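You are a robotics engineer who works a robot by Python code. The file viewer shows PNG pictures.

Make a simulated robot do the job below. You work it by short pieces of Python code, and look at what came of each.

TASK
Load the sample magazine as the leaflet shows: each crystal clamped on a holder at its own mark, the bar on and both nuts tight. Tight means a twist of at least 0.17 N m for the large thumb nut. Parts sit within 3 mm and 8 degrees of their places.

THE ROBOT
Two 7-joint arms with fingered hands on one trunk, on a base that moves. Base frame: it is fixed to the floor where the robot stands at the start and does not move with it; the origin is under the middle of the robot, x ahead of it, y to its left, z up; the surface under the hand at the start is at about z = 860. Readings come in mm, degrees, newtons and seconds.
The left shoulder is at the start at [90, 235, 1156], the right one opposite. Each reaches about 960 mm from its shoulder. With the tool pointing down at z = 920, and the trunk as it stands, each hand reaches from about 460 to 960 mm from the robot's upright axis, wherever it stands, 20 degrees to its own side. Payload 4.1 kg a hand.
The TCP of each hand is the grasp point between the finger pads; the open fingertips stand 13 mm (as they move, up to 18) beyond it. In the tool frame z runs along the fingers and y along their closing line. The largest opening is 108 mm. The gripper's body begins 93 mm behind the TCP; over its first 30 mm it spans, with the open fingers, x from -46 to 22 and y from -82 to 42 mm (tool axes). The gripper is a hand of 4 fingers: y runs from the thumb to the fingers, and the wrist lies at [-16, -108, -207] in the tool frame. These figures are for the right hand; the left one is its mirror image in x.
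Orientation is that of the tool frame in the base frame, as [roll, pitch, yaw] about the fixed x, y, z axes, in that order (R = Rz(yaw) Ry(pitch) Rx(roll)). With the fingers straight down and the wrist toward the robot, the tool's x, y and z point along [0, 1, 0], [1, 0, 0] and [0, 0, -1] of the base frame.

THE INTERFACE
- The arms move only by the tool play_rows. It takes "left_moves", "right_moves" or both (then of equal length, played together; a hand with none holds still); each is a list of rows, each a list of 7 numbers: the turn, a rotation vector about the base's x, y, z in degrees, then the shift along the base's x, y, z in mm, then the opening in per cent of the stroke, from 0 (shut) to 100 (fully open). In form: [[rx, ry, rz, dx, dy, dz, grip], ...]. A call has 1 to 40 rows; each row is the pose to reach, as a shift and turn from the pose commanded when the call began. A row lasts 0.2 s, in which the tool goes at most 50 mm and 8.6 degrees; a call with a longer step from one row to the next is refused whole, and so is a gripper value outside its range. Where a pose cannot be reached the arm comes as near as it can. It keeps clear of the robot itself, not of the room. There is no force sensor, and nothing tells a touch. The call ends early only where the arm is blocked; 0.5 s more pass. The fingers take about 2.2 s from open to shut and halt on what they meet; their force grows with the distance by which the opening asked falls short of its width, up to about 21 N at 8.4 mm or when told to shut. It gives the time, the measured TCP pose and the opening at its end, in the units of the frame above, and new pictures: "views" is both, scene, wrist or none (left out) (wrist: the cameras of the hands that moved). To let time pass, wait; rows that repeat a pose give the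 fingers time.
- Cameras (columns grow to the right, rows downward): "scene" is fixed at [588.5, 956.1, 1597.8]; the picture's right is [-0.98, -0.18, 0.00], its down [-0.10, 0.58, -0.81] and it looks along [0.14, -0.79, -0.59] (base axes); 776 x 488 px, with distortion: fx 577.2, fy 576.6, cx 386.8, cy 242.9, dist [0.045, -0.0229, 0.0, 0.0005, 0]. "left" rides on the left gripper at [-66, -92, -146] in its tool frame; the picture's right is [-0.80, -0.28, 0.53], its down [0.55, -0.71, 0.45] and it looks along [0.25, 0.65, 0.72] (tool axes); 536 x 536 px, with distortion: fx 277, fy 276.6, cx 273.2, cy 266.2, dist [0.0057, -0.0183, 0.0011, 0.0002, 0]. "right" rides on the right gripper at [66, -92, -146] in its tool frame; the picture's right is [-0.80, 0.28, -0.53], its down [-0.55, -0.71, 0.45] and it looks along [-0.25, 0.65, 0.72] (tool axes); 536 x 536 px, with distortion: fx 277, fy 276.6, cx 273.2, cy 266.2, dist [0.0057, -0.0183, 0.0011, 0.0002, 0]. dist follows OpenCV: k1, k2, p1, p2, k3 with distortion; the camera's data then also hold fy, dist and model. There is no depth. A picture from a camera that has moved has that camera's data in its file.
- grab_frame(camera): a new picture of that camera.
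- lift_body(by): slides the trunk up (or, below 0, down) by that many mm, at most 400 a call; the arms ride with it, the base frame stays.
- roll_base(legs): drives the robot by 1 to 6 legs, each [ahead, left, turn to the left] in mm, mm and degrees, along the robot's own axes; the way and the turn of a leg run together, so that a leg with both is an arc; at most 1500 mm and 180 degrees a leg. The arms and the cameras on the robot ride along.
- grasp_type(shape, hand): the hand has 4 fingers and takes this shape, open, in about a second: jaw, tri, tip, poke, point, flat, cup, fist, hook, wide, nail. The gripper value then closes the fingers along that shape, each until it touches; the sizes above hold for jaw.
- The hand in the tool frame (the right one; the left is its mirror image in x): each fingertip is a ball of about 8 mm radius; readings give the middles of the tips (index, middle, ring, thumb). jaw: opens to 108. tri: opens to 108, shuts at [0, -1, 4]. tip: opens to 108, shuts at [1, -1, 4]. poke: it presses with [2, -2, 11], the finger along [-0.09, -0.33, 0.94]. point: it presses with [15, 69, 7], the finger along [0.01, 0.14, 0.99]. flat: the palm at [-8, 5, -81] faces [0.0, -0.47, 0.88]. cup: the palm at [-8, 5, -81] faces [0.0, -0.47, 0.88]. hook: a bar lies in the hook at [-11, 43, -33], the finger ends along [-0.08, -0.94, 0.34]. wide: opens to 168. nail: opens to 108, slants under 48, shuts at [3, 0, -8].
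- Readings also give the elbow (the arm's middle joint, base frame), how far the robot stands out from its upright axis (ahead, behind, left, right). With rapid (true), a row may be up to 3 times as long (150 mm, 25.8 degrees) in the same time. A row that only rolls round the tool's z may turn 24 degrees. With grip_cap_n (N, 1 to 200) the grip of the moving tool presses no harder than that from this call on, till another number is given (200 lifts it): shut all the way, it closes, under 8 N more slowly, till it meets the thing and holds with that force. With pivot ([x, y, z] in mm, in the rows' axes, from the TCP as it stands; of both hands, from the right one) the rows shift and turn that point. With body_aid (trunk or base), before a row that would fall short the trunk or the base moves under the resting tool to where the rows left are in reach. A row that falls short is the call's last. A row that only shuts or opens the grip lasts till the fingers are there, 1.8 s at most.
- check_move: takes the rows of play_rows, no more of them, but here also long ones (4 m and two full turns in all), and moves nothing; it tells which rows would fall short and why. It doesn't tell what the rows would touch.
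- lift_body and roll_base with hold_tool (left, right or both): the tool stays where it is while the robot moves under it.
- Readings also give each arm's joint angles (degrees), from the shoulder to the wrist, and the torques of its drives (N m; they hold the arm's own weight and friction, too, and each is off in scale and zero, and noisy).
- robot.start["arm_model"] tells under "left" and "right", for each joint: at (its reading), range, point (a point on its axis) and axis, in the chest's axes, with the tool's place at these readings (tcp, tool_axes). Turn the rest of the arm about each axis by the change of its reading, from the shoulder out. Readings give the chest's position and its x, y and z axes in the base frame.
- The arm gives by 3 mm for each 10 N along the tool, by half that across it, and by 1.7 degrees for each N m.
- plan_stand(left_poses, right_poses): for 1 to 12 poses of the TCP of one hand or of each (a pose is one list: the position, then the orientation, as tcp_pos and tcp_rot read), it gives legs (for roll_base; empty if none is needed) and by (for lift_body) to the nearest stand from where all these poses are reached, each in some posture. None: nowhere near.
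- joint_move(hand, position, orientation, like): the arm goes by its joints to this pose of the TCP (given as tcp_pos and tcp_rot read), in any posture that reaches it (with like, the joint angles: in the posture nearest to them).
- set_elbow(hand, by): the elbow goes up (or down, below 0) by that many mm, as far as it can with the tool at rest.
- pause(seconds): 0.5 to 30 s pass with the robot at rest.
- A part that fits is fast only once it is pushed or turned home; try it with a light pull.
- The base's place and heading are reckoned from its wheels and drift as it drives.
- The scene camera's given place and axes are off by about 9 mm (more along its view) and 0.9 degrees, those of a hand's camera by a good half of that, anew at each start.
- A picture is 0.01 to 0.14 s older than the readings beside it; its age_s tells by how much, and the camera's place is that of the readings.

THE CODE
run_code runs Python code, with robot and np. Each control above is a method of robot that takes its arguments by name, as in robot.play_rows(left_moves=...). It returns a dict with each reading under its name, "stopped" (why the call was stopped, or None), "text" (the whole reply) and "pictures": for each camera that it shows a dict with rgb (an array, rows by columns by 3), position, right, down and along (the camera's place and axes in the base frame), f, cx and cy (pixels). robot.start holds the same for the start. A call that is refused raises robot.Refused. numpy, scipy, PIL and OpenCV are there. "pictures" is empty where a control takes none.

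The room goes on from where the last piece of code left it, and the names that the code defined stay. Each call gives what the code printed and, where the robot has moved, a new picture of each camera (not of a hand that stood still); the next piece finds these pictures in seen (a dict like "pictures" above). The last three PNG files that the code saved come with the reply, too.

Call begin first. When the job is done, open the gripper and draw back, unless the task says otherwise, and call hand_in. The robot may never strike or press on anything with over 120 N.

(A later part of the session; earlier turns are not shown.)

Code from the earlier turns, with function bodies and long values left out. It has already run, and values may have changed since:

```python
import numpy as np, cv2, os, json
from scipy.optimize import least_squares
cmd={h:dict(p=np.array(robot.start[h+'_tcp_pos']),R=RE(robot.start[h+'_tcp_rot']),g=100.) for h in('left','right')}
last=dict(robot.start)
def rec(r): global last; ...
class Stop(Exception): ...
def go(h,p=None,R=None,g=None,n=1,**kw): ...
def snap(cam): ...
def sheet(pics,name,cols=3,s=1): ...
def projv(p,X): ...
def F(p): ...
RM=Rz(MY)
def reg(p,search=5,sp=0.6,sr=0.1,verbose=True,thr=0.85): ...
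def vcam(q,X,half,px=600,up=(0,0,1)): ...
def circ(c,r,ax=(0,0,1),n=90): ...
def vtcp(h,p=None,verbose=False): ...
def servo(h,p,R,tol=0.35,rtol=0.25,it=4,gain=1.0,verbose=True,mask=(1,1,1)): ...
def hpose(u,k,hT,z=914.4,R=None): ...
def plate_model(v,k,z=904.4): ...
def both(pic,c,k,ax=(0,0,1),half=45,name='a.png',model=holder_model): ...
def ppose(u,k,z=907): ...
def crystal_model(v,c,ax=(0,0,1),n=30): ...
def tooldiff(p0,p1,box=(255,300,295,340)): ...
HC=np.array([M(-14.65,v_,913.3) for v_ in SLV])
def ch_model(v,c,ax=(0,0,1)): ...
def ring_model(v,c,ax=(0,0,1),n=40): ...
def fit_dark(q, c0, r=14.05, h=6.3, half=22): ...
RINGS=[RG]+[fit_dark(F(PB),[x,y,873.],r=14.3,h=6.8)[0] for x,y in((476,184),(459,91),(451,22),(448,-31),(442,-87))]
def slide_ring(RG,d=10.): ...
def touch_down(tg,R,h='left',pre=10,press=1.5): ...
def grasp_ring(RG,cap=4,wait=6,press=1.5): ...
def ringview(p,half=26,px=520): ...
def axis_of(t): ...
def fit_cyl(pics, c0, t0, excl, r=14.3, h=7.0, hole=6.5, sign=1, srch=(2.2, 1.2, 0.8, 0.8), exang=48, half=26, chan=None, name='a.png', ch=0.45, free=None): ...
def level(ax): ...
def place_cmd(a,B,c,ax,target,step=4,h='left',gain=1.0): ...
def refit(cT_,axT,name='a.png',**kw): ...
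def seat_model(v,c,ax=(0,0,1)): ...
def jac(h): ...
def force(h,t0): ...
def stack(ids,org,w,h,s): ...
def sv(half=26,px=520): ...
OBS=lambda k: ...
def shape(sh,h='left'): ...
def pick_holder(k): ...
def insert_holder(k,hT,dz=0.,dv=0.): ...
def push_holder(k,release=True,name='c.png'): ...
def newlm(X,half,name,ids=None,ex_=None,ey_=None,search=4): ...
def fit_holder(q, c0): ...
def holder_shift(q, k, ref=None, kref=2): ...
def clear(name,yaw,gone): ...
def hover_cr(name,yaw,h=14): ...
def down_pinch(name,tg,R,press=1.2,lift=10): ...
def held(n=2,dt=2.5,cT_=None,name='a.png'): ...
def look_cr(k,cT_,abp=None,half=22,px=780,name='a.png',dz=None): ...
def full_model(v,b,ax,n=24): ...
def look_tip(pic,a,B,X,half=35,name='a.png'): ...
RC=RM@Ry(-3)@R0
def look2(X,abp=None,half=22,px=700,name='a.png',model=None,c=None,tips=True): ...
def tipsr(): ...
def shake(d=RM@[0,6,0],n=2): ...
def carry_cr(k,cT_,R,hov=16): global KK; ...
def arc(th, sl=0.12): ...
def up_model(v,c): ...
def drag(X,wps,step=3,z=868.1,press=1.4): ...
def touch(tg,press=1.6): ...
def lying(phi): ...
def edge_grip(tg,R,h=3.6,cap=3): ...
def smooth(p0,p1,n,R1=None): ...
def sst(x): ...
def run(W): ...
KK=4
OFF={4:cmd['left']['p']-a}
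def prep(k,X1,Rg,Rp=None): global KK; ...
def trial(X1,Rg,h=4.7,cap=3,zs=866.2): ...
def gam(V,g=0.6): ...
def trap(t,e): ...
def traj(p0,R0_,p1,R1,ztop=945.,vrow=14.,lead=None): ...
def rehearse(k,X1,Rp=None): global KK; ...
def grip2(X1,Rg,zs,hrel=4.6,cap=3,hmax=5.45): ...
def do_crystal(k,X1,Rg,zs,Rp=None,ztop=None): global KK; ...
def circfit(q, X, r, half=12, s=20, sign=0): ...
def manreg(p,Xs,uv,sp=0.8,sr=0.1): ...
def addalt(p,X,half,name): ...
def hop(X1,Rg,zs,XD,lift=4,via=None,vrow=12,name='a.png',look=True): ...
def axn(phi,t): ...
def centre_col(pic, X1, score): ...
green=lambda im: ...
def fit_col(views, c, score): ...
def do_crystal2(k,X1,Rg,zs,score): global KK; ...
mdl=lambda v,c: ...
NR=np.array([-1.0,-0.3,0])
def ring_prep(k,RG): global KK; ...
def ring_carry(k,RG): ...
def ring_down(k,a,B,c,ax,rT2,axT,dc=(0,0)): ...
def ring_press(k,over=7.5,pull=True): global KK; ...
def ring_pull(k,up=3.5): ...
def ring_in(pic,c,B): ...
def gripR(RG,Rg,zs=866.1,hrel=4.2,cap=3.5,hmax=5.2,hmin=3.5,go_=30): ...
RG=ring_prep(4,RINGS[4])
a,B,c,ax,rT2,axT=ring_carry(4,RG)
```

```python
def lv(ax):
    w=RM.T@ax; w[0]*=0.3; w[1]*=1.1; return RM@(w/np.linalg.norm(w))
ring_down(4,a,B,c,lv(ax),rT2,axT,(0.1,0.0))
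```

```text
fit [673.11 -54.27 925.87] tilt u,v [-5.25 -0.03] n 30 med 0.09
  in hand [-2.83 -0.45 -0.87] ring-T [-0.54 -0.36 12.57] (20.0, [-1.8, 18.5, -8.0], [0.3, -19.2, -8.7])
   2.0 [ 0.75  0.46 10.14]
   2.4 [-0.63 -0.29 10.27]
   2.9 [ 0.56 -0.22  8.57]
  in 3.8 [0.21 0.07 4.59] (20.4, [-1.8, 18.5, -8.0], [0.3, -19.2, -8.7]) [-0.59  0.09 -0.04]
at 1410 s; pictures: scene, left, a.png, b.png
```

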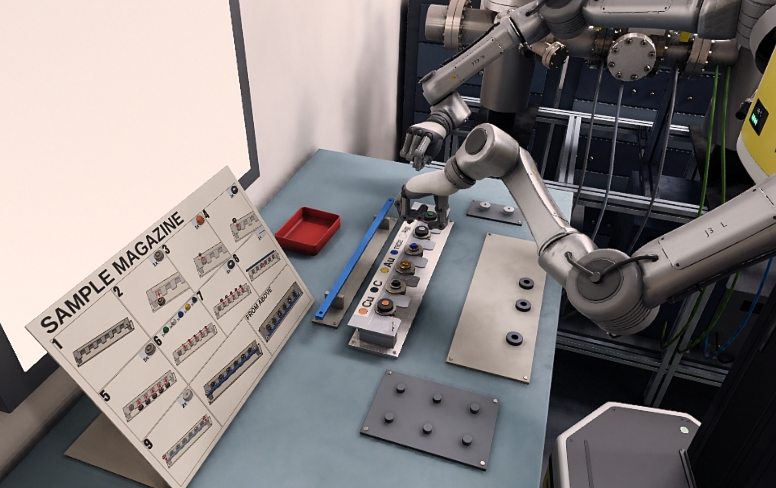

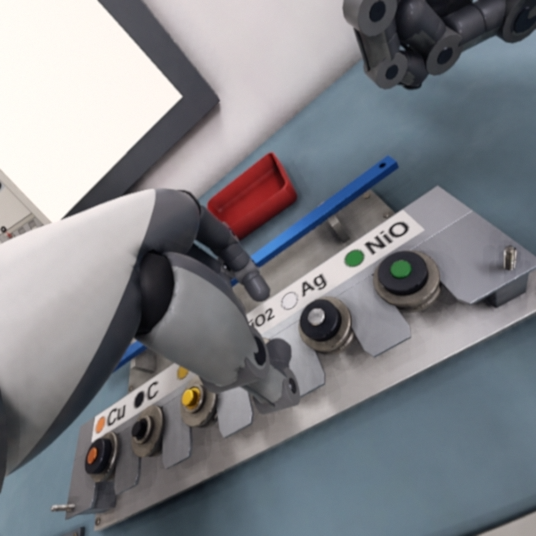

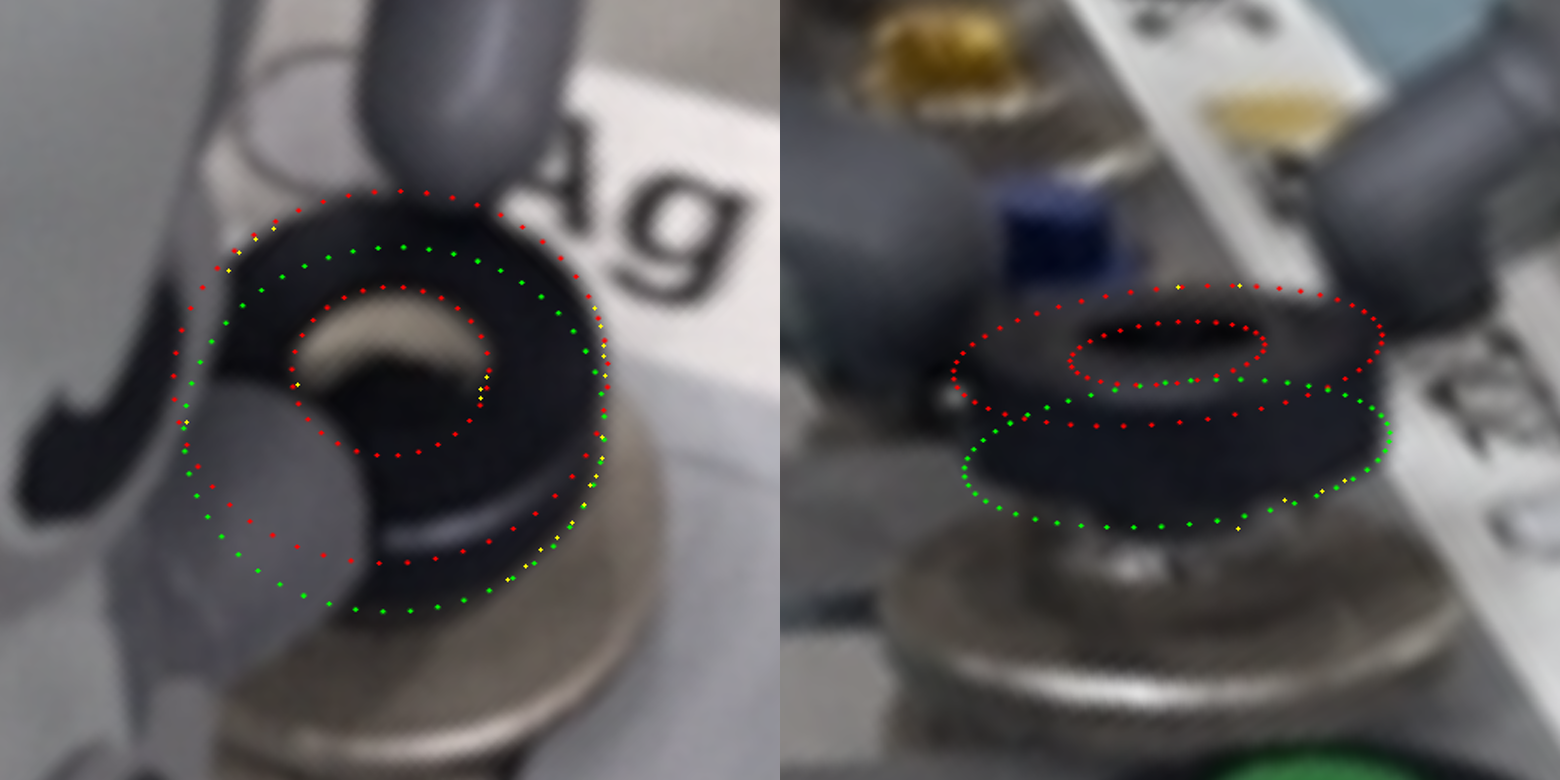

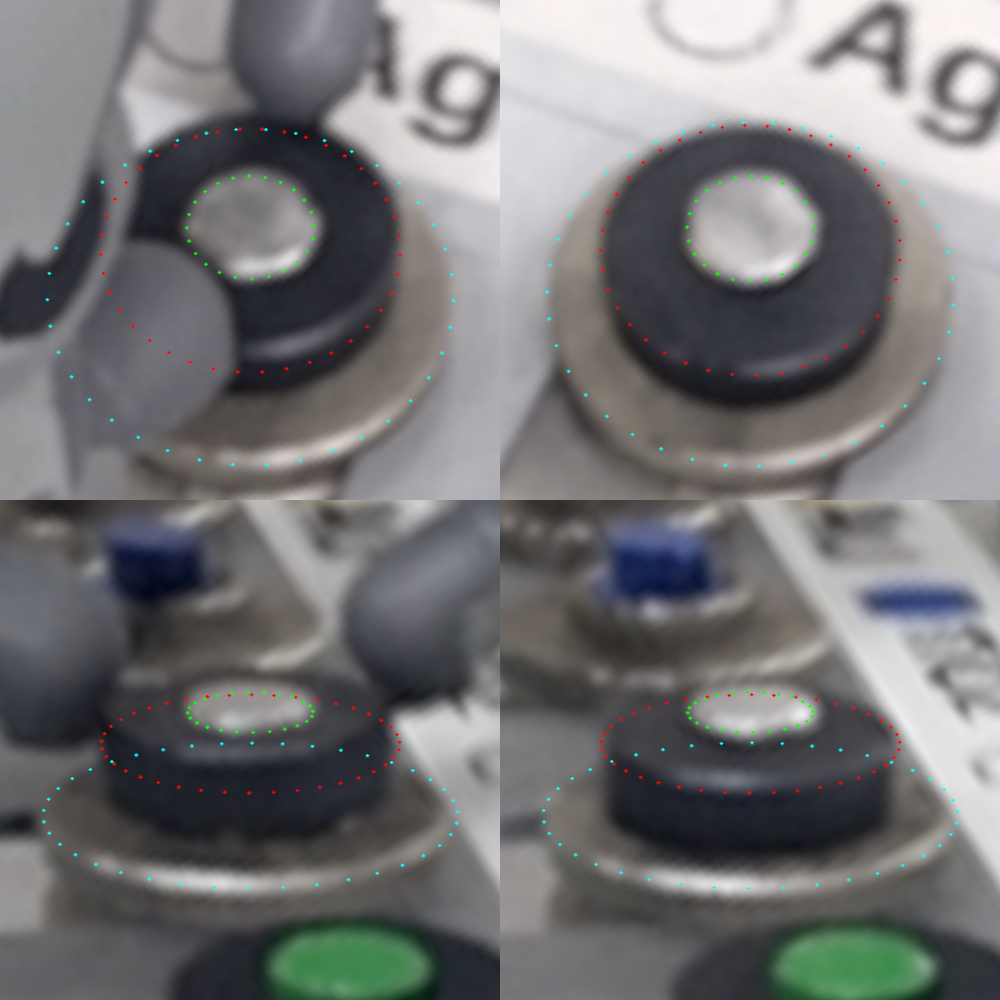

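```python
ring_press(4)
```

```text
press 1.5 [-0.15 -0.05 -0.44] [ 1.2  -0.64  0.01] (13.0, [-1.9, 15.0, -6.4], [-0.8, -14.9, -9.1])
  press 4.5 [-0.29  0.09 -0.68] [-0.31  0.68  5.96] (13.8, [-1.9, 15.0, -6.4], [-0.8, -14.9, -9.1])
  press 7.5 [ 0.02  0.07 -1.39] [-2.86  0.12 13.4 ] (15.4, [-2.0, 14.6, -7.9], [-0.8, -14.9, -9.1])
  pinch [-0.47 -0.02  0.55] (19.6, [-2.7, 17.6, -7.8], [-0.5, -19.2, -9.5])
  pull [-0.1  -0.25  4.07] (15.2, [-3.2, 13.6, -9.3], [-0.8, -14.4, -9.8]) [ 2.02 -1.3  -1.19]
at 1428 s; pictures: scene, a.png
```

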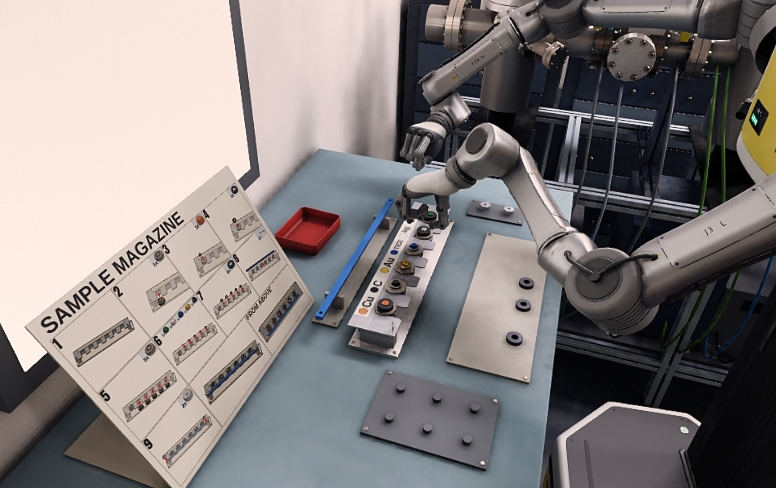

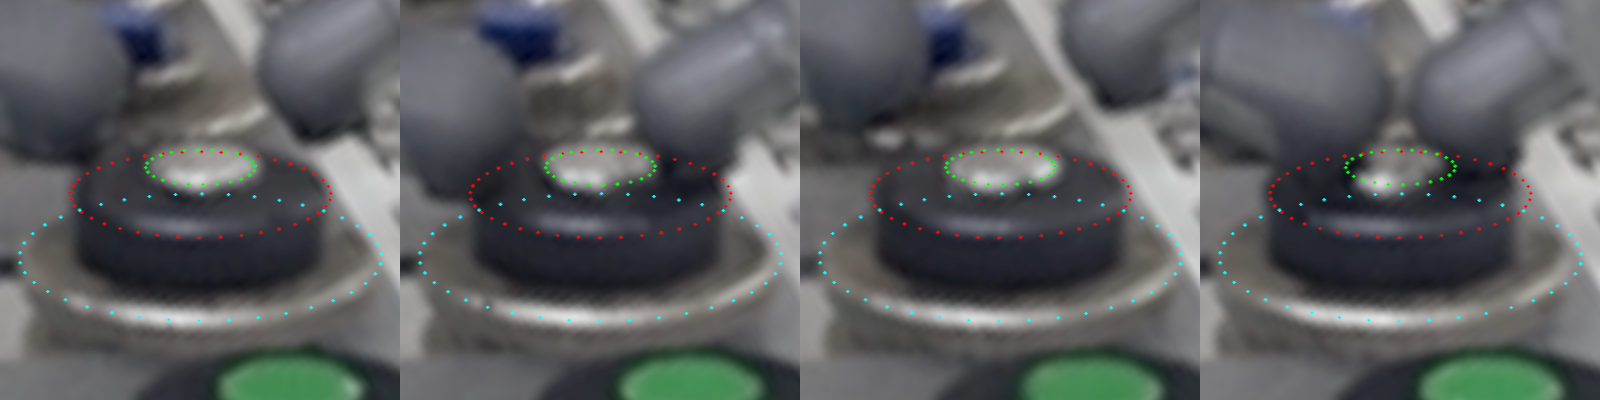

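```python
NR=np.array([-0.8,-0.3,0])
RG=ring_prep(3,RINGS[3])
a,B,c,ax,rT2,axT=ring_carry(3,RG)
```

```text
right t 1433.7 p [ 721.2 -113.9  974. ] err [ 1.41  0.79 -1.  ] rerr [ 0.35  0.09 -0.  ] open 0.1 q [76.6, 41.9, -116.0, 53.5, -131.7, -56.7, -132.6]
  elbow [435.9, -389.7, 1293.6] [758.0, 289.0, 449.0, 471.0]
reg 939 9 rms 0.15 [ 0.15  0.02  0.83 -0.01  0.09 -0.08]
off [ 0.27  1.02 -1.23]
reg 941 9 rms 0.06 [ 0.33 -0.12 -0.28  0.01 -0.07  0.07]
(array([451.55,  23.14, 873.  ]), np.float64(0.26), 92, 0.12)
  near [-0.82  0.49  2.65]
  down [-0.23  0.68 -0.34] (32.1, [-1.3, 24.1, -6.9], [0.5, -24.3, -8.5]) [-0.66  0.31  3.72]
  shut h 5.32 z 872.2 rT [-0.54  0.41 -0.78] (20.6, [-1.8, 18.4, -7.8], [-0.7, -19.0, -8.5])
  shut h 4.47 z 871.35 rT [-1.47  0.61 -1.63] (22.5, [-2.0, 18.9, -7.5], [0.9, -19.2, -9.0])
  shut h 4.05 z 870.93 rT [-0.99  0.18 -2.07] (22.8, [-2.2, 18.9, -7.8], [-0.8, -18.8, -9.2])
  rT [-0.99  0.18 -0.7 ]
  hover 5.3 (21.3, [-2.8, 17.5, -7.7], [-0.8, -19.0, -8.8])
fit [681.6    5.97 930.41] tilt u,v [ 7.18 -1.94] n 43 med 0.21
  in hand [-1.95  0.15 -2.28] ring-HC [-0.19 -0.89 17.11]
at 1467 s; pictures: scene, right, left, b.png, a.png
```

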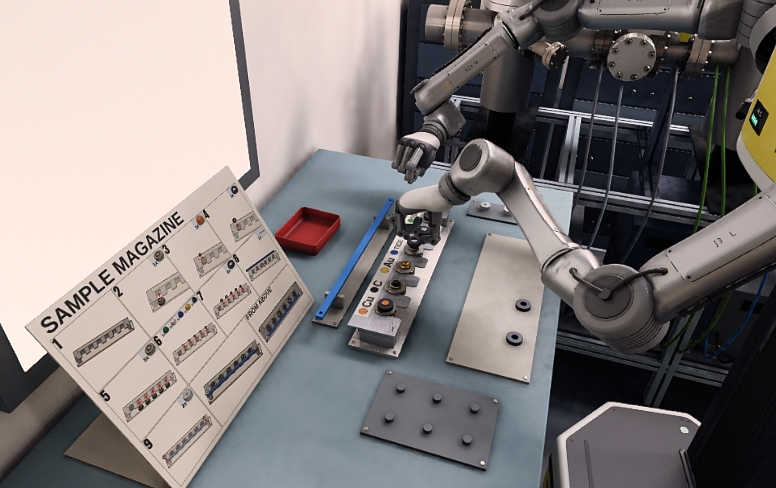

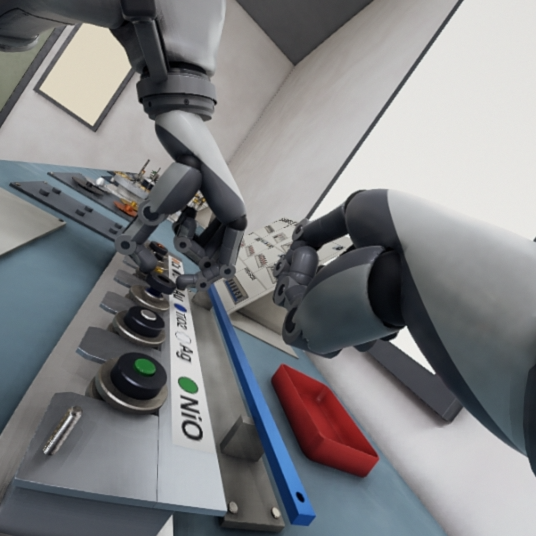

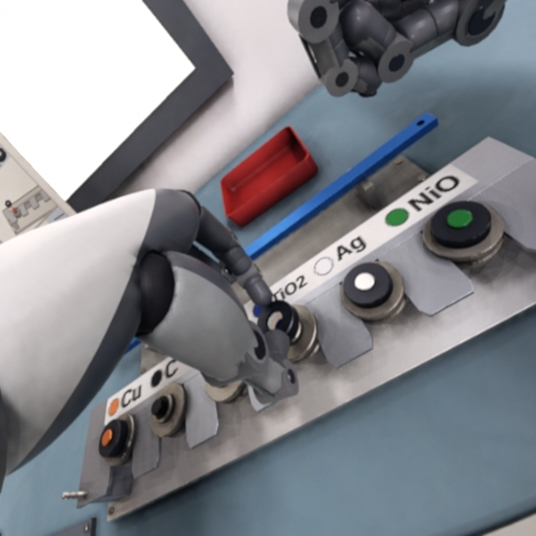

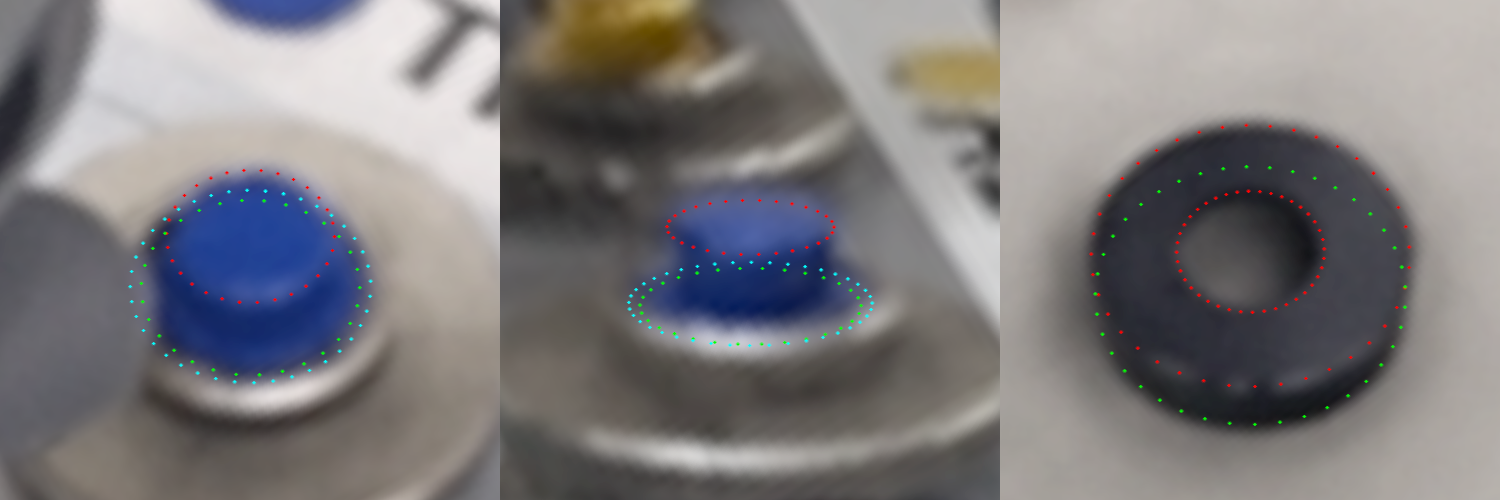

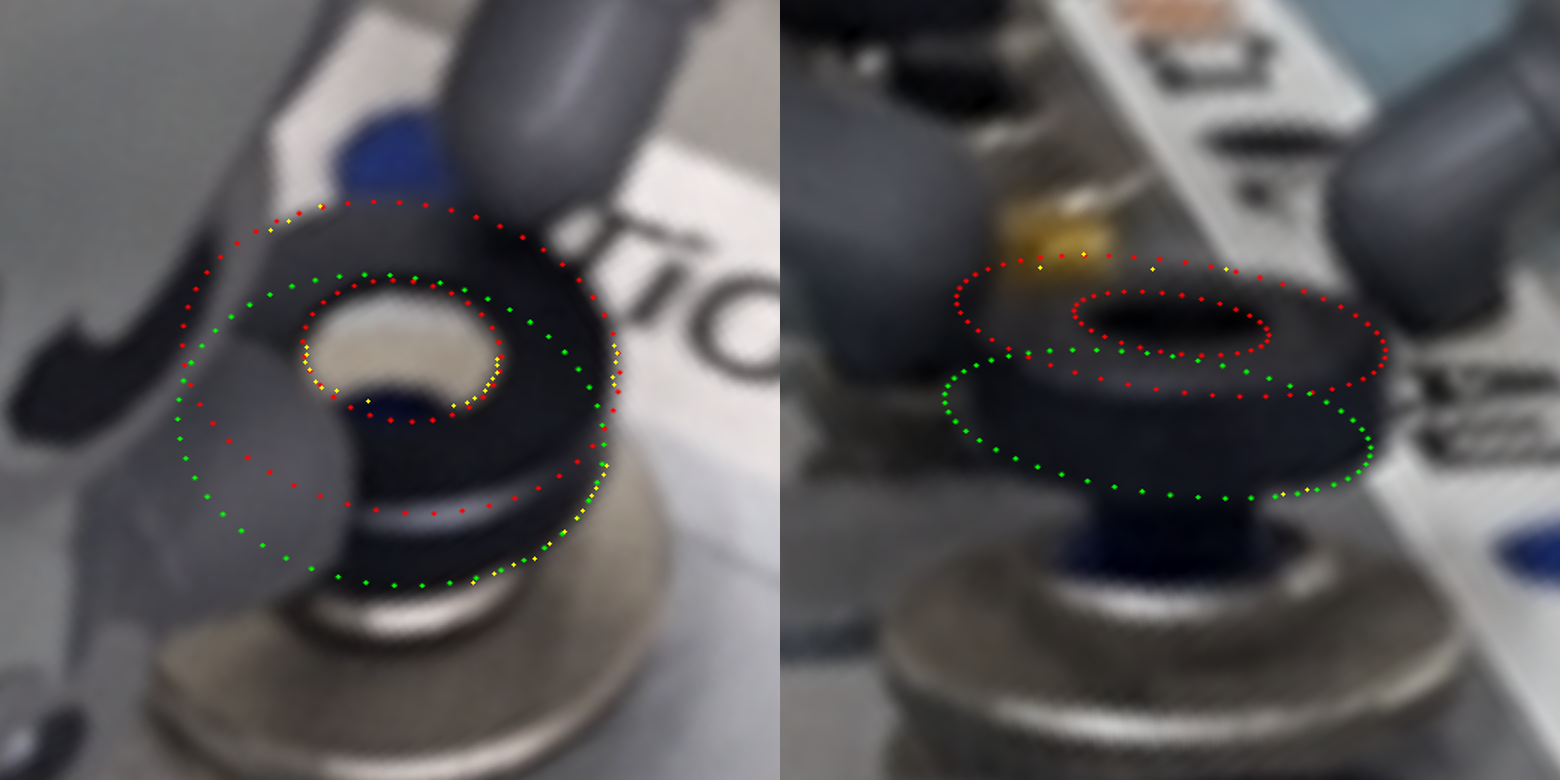

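```python
def mid(c,ax): return c-ax*3.45+lv(ax)*3.45
def ring_down(k,a,B,c,ax,rT2,axT,dc=(0,0)):
    T=HC[k]+RM@[dc[0],dc[1],0]; t=last['t']; c=mid(c,ax); ax=lv(ax); rT2=B.T@(c-a); axT=B.T@ax
    place_cmd(a,B,c,ax,T+[0,0,13.8],step=4)
    a,B,c,ax,rT3,axT=refit(rT2,axT,name='a.png',r=14.3,h=6.9); rT3=B.T@(mid(c,ax)-a); print('  in hand',rT2,rT3,tipsr())
    rT2=0.4*rT2+0.6*rT3; c=a+B@rT2
    if abs((RM.T@ax)[1])>0.14: raise Stop('tilt')
    for z in (10.4,9.8,9.8):
        e=c-T; go('left',cmd['left']['p']+[-0.6*e[0],-0.6*e[1],z-e[2]],step=3,quiet=True); a,B,pic=vtcp('left'); c=a+B@rT2; print('  ',round(last['t']-t,1),RM.T@(c-T))
        if np.hypot(*(c-T)[:2])<0.5: break
    t0=np.array(last['left_joint torques']); e=c-T
    go('left',cmd['left']['p']+[-0.4*e[0],-0.4*e[1],4.5-e[2]],step=1.8,quiet=True); a,B,pic=vtcp('left'); c=a+B@rT2; print('  in',round(last['t']-t,1),RM.T@(c-T),tipsr(),force('left',t0))
    V=look2(HC[k]+[0,0,2],(a,B,pic),24,500,None,model=seat_model,tips=False)
    go('left',g=28,quiet=True)
    go('left',cmd['left']['p']+[0,0,12],step=4,quiet=True); go('left',HC[k]+RM@[0,22,26],RC,step=8,astep=4,quiet=True)
    V+=look2(HC[k]+[0,0,2],None,24,500,None,model=seat_model,tips=False)
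    sheet(gam(V[0::2]+V[1::2],.75),'b.png',2)
ring_down(3,a,B,c,ax,rT2,axT,(0.1,-0.1))
```

```text
fit [682.27   7.61 926.21] tilt u,v [0.52 0.75] n 35 med 0.15
  in hand [-1.96 -0.15 -2.32] [-1.73  0.5  -1.45] (21.3, [-2.8, 17.5, -7.7], [-0.8, -19.0, -8.8])
   1.2 [ 0.3  -0.39  9.97]
  in 2.3 [-0.38  0.    3.84] (21.7, [-2.8, 17.5, -7.7], [-0.8, -19.0, -8.8]) [ 1.19 -0.39  0.04]
at 1473 s; pictures: scene, left, a.png, b.png
```

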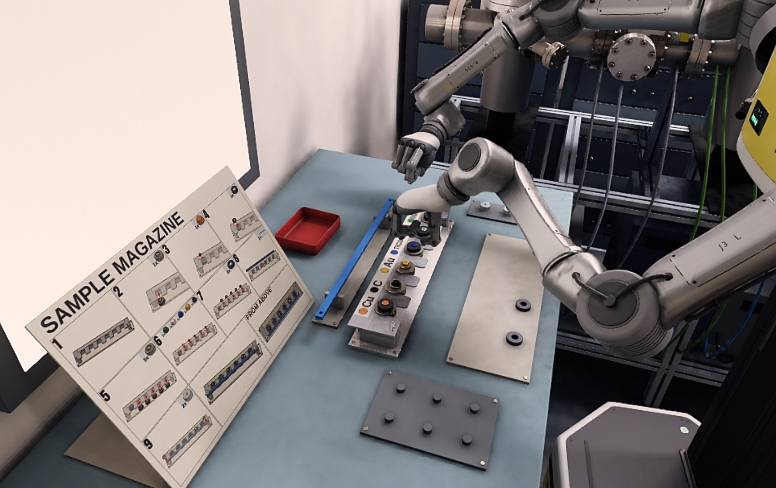

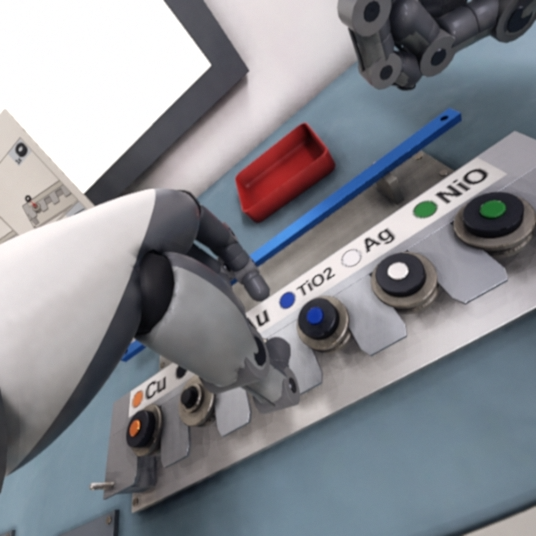

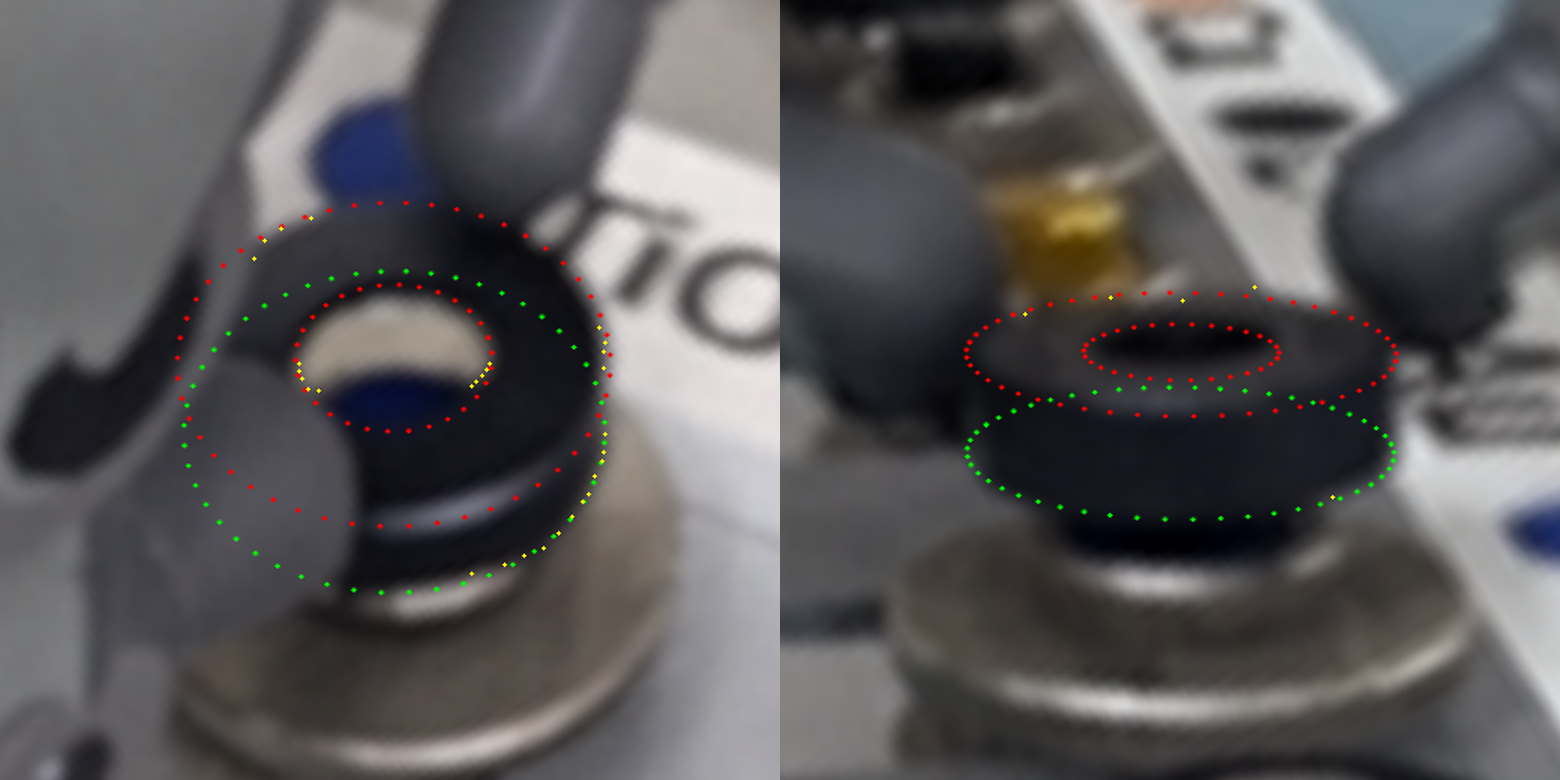

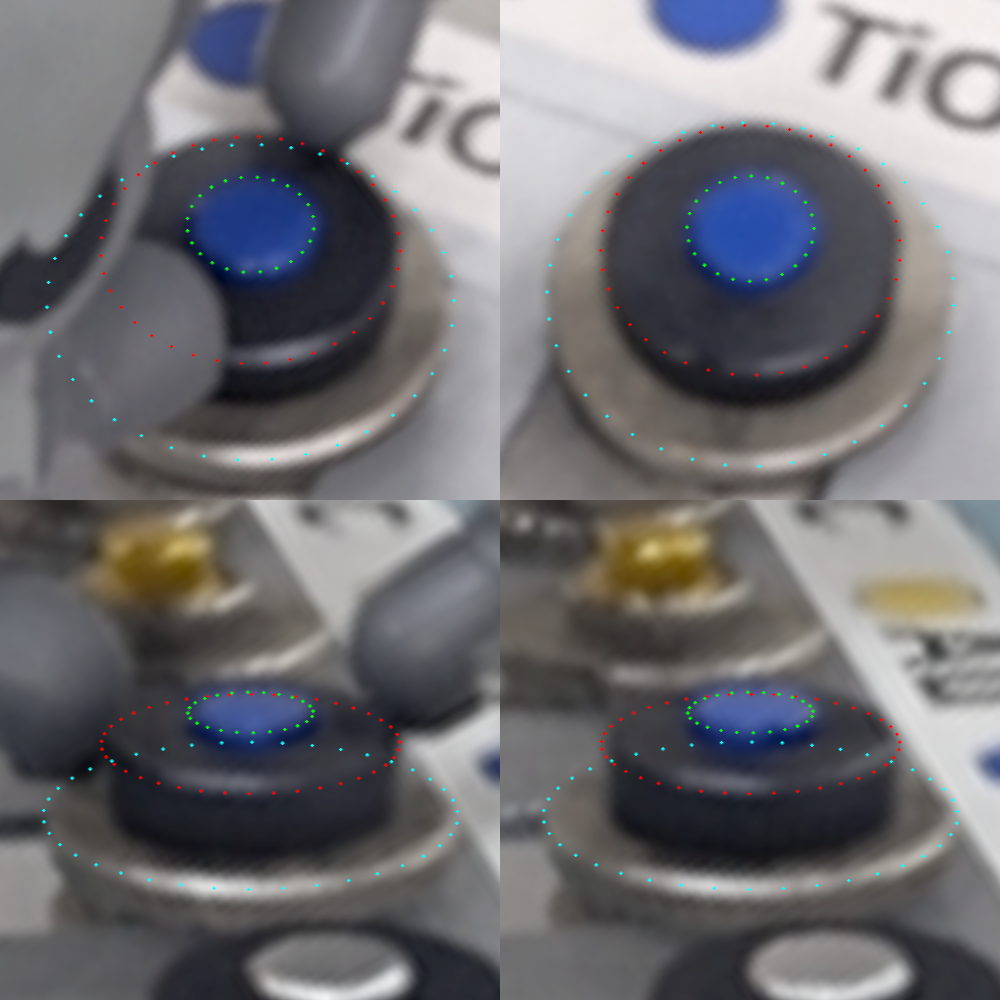

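```python
ring_press(3)
import shutil; shutil.copy('a.png','c.png')
RG=ring_prep(2,RINGS[2])
a,B,c,ax,rT2,axT=ring_carry(2,RG)
```

```text
press 1.5 [-0.59  0.28 -0.34] [-0.81  0.16  2.31] (12.8, [-2.3, 14.1, -7.4], [-1.5, -15.4, -8.9])
  press 4.5 [-0.77  0.34 -0.81] [-2.37  2.22  7.68] (14.0, [-2.2, 14.0, -8.4], [-1.5, -15.4, -8.9])
  press 7.5 [-0.93  0.24 -1.11] [-5.65  2.08 16.13] (13.9, [-2.2, 14.0, -8.4], [-1.5, -15.4, -8.9])
  pinch [ 0.02 -0.02  0.64] (19.5, [-1.8, 17.2, -7.4], [0.3, -20.0, -8.6])
  pull [-0.13  0.2   1.89] (19.0, [-1.8, 17.2, -7.4], [0.0, -18.5, -8.7]) [ 1.94 -0.3  -7.28]
right t 1496.0 p [728.3 -54.3 973.6] err [ 0.13 -1.5  -1.4 ] rerr [ 0.32 -0.01 -0.  ] open 0.1 q [77.2, 36.8, -113.9, 52.6, -130.6, -51.8, -133.2]
  elbow [450.4, -356.7, 1285.3] [766.0, 289.0, 509.0, 440.0]
reg 986 6 rms 0.03 [-0.35 -0.07  0.09  0.02 -0.03  0.03]
off [ 0.81  0.22 -0.71]
reg 988 19 rms 0.06 [ 0.33  0.28 -0.17 -0.05  0.   -0.02]
(array([458.7 ,  90.62, 873.  ]), np.float64(0.22), 92, 0.12)
  near [0.06 0.1  2.16]
  down [-1.24 -0.25 -0.6 ] (32.3, [-0.7, 23.2, -7.5], [-0.3, -23.9, -8.8]) [-1.37  0.91  3.9 ]
  shut h 5.29 z 871.91 rT [-0.42  0.68 -1.06] (21.6, [-1.8, 19.6, -8.5], [-1.4, -19.4, -9.0])
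  rT [-0.42  0.68 -0.7 ]
  hover 5.4 (21.4, [-1.8, 19.6, -8.5], [-1.4, -18.2, -9.0])
fit [689.5   67.77 929.23] tilt u,v [ 4.83 -3.51] n 39 med 0.27
  in hand [-1.3   0.23 -1.99] ring-HC [-0.67 -1.04 15.93]
at 1515 s; pictures: scene, right, left, c.png, b.png, a.png
```

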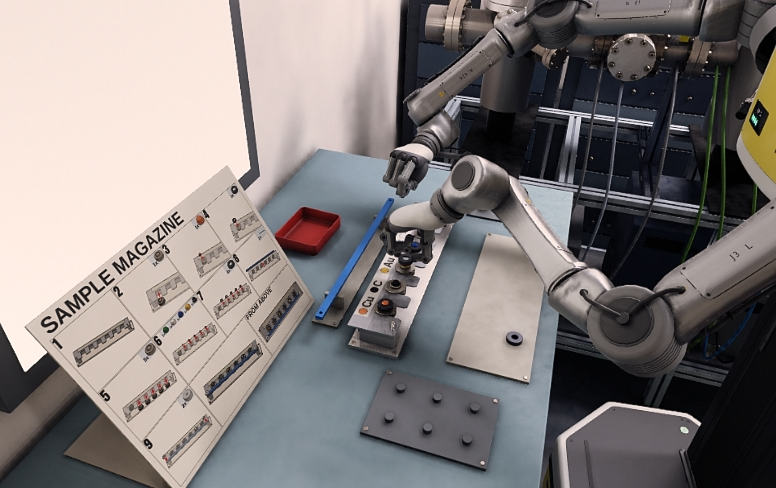

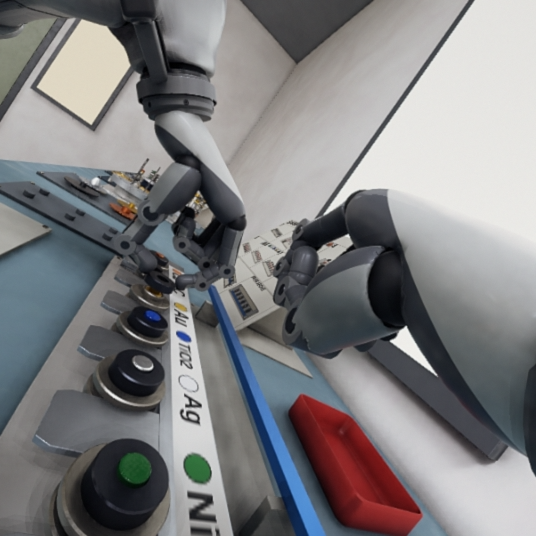

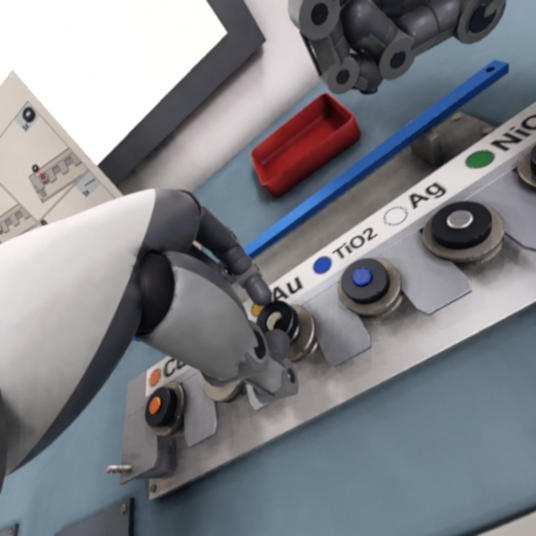

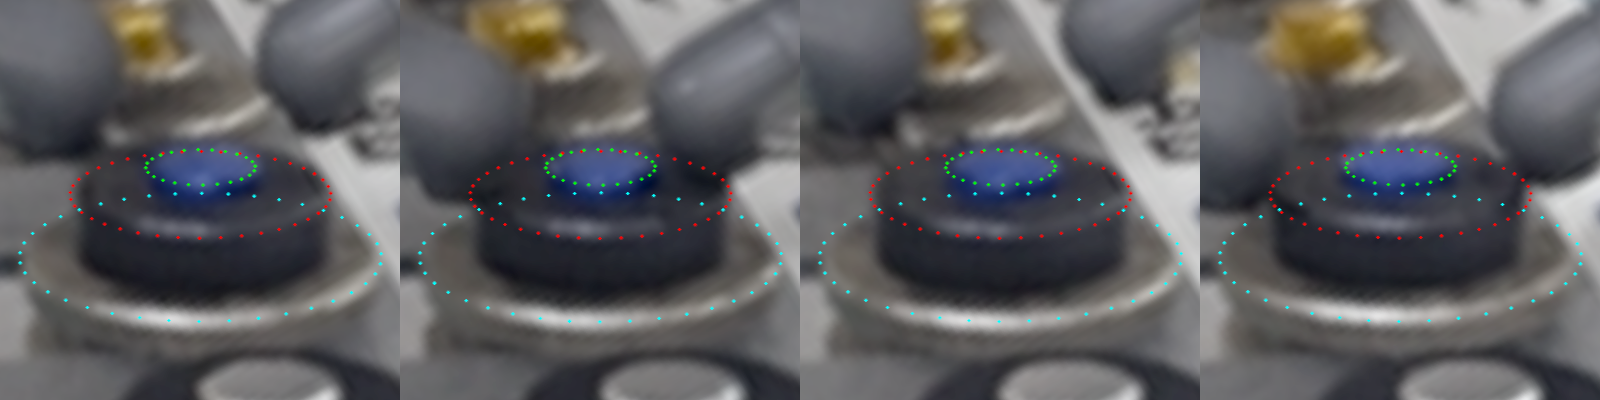

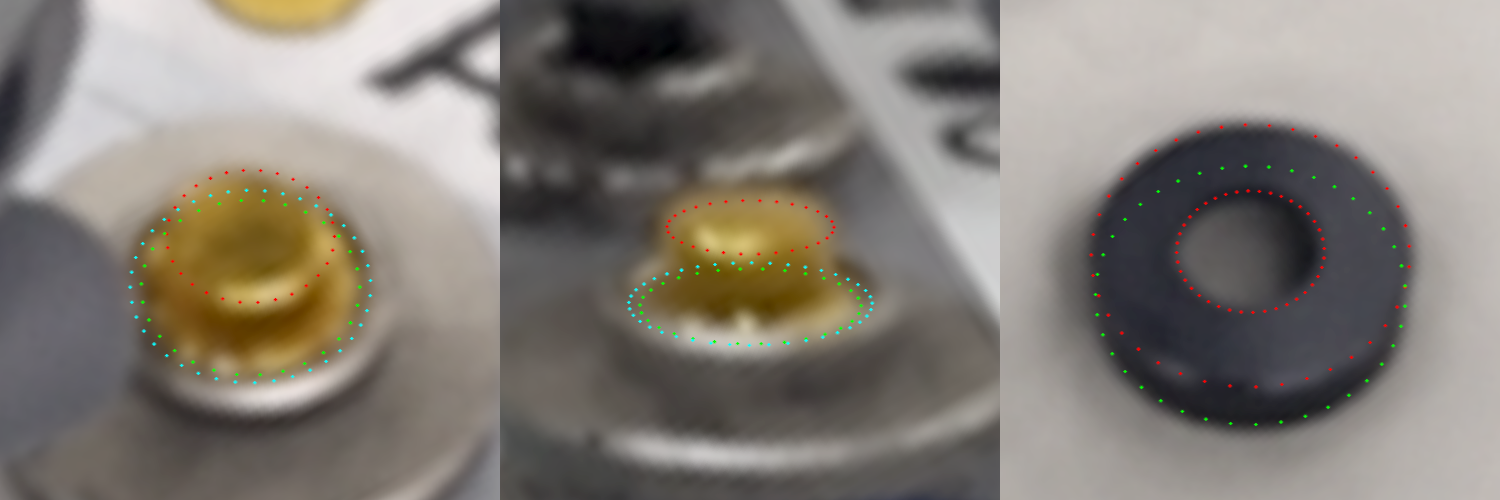

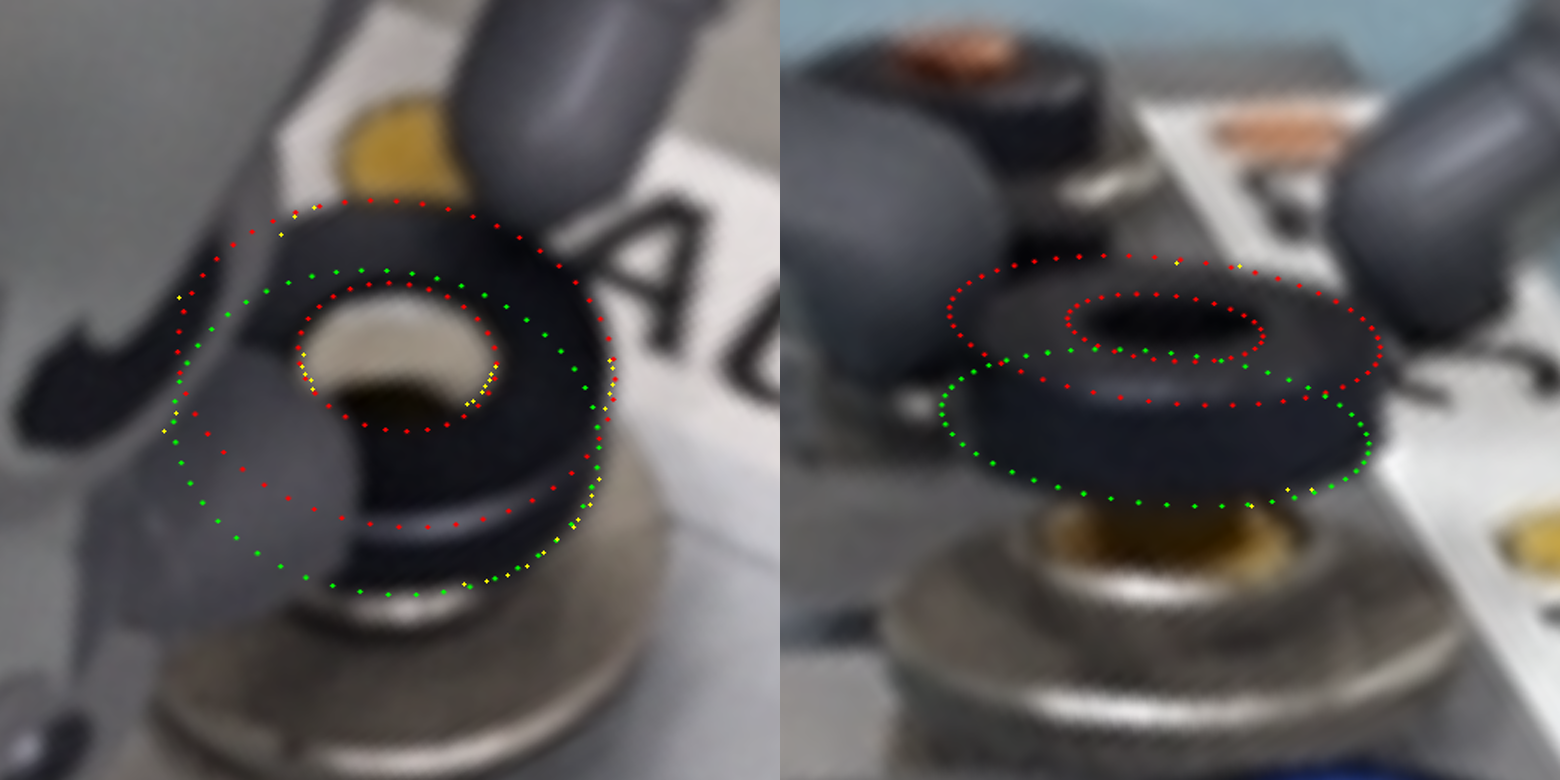

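```python
ring_down(2,a,B,c+RM@[1.0,0,0],ax,rT2,axT,(-0.05,0.1))
```

```text
fit [689.7   69.29 926.34] tilt u,v [-4.58  0.69] n 31 med 0.12
  in hand [-1.32  1.03 -1.96] [-1.2   0.53 -1.19] (21.4, [-1.8, 19.6, -8.5], [-1.4, -18.2, -9.0])
   1.3 [ 0.15  0.   11.04]
  in 2.5 [-0.22 -0.33  3.99] (21.4, [-1.8, 19.6, -8.5], [-1.4, -18.2, -9.0]) [ 0.69 -0.04  0.06]
at 1521 s; pictures: scene, left, a.png, b.png
```

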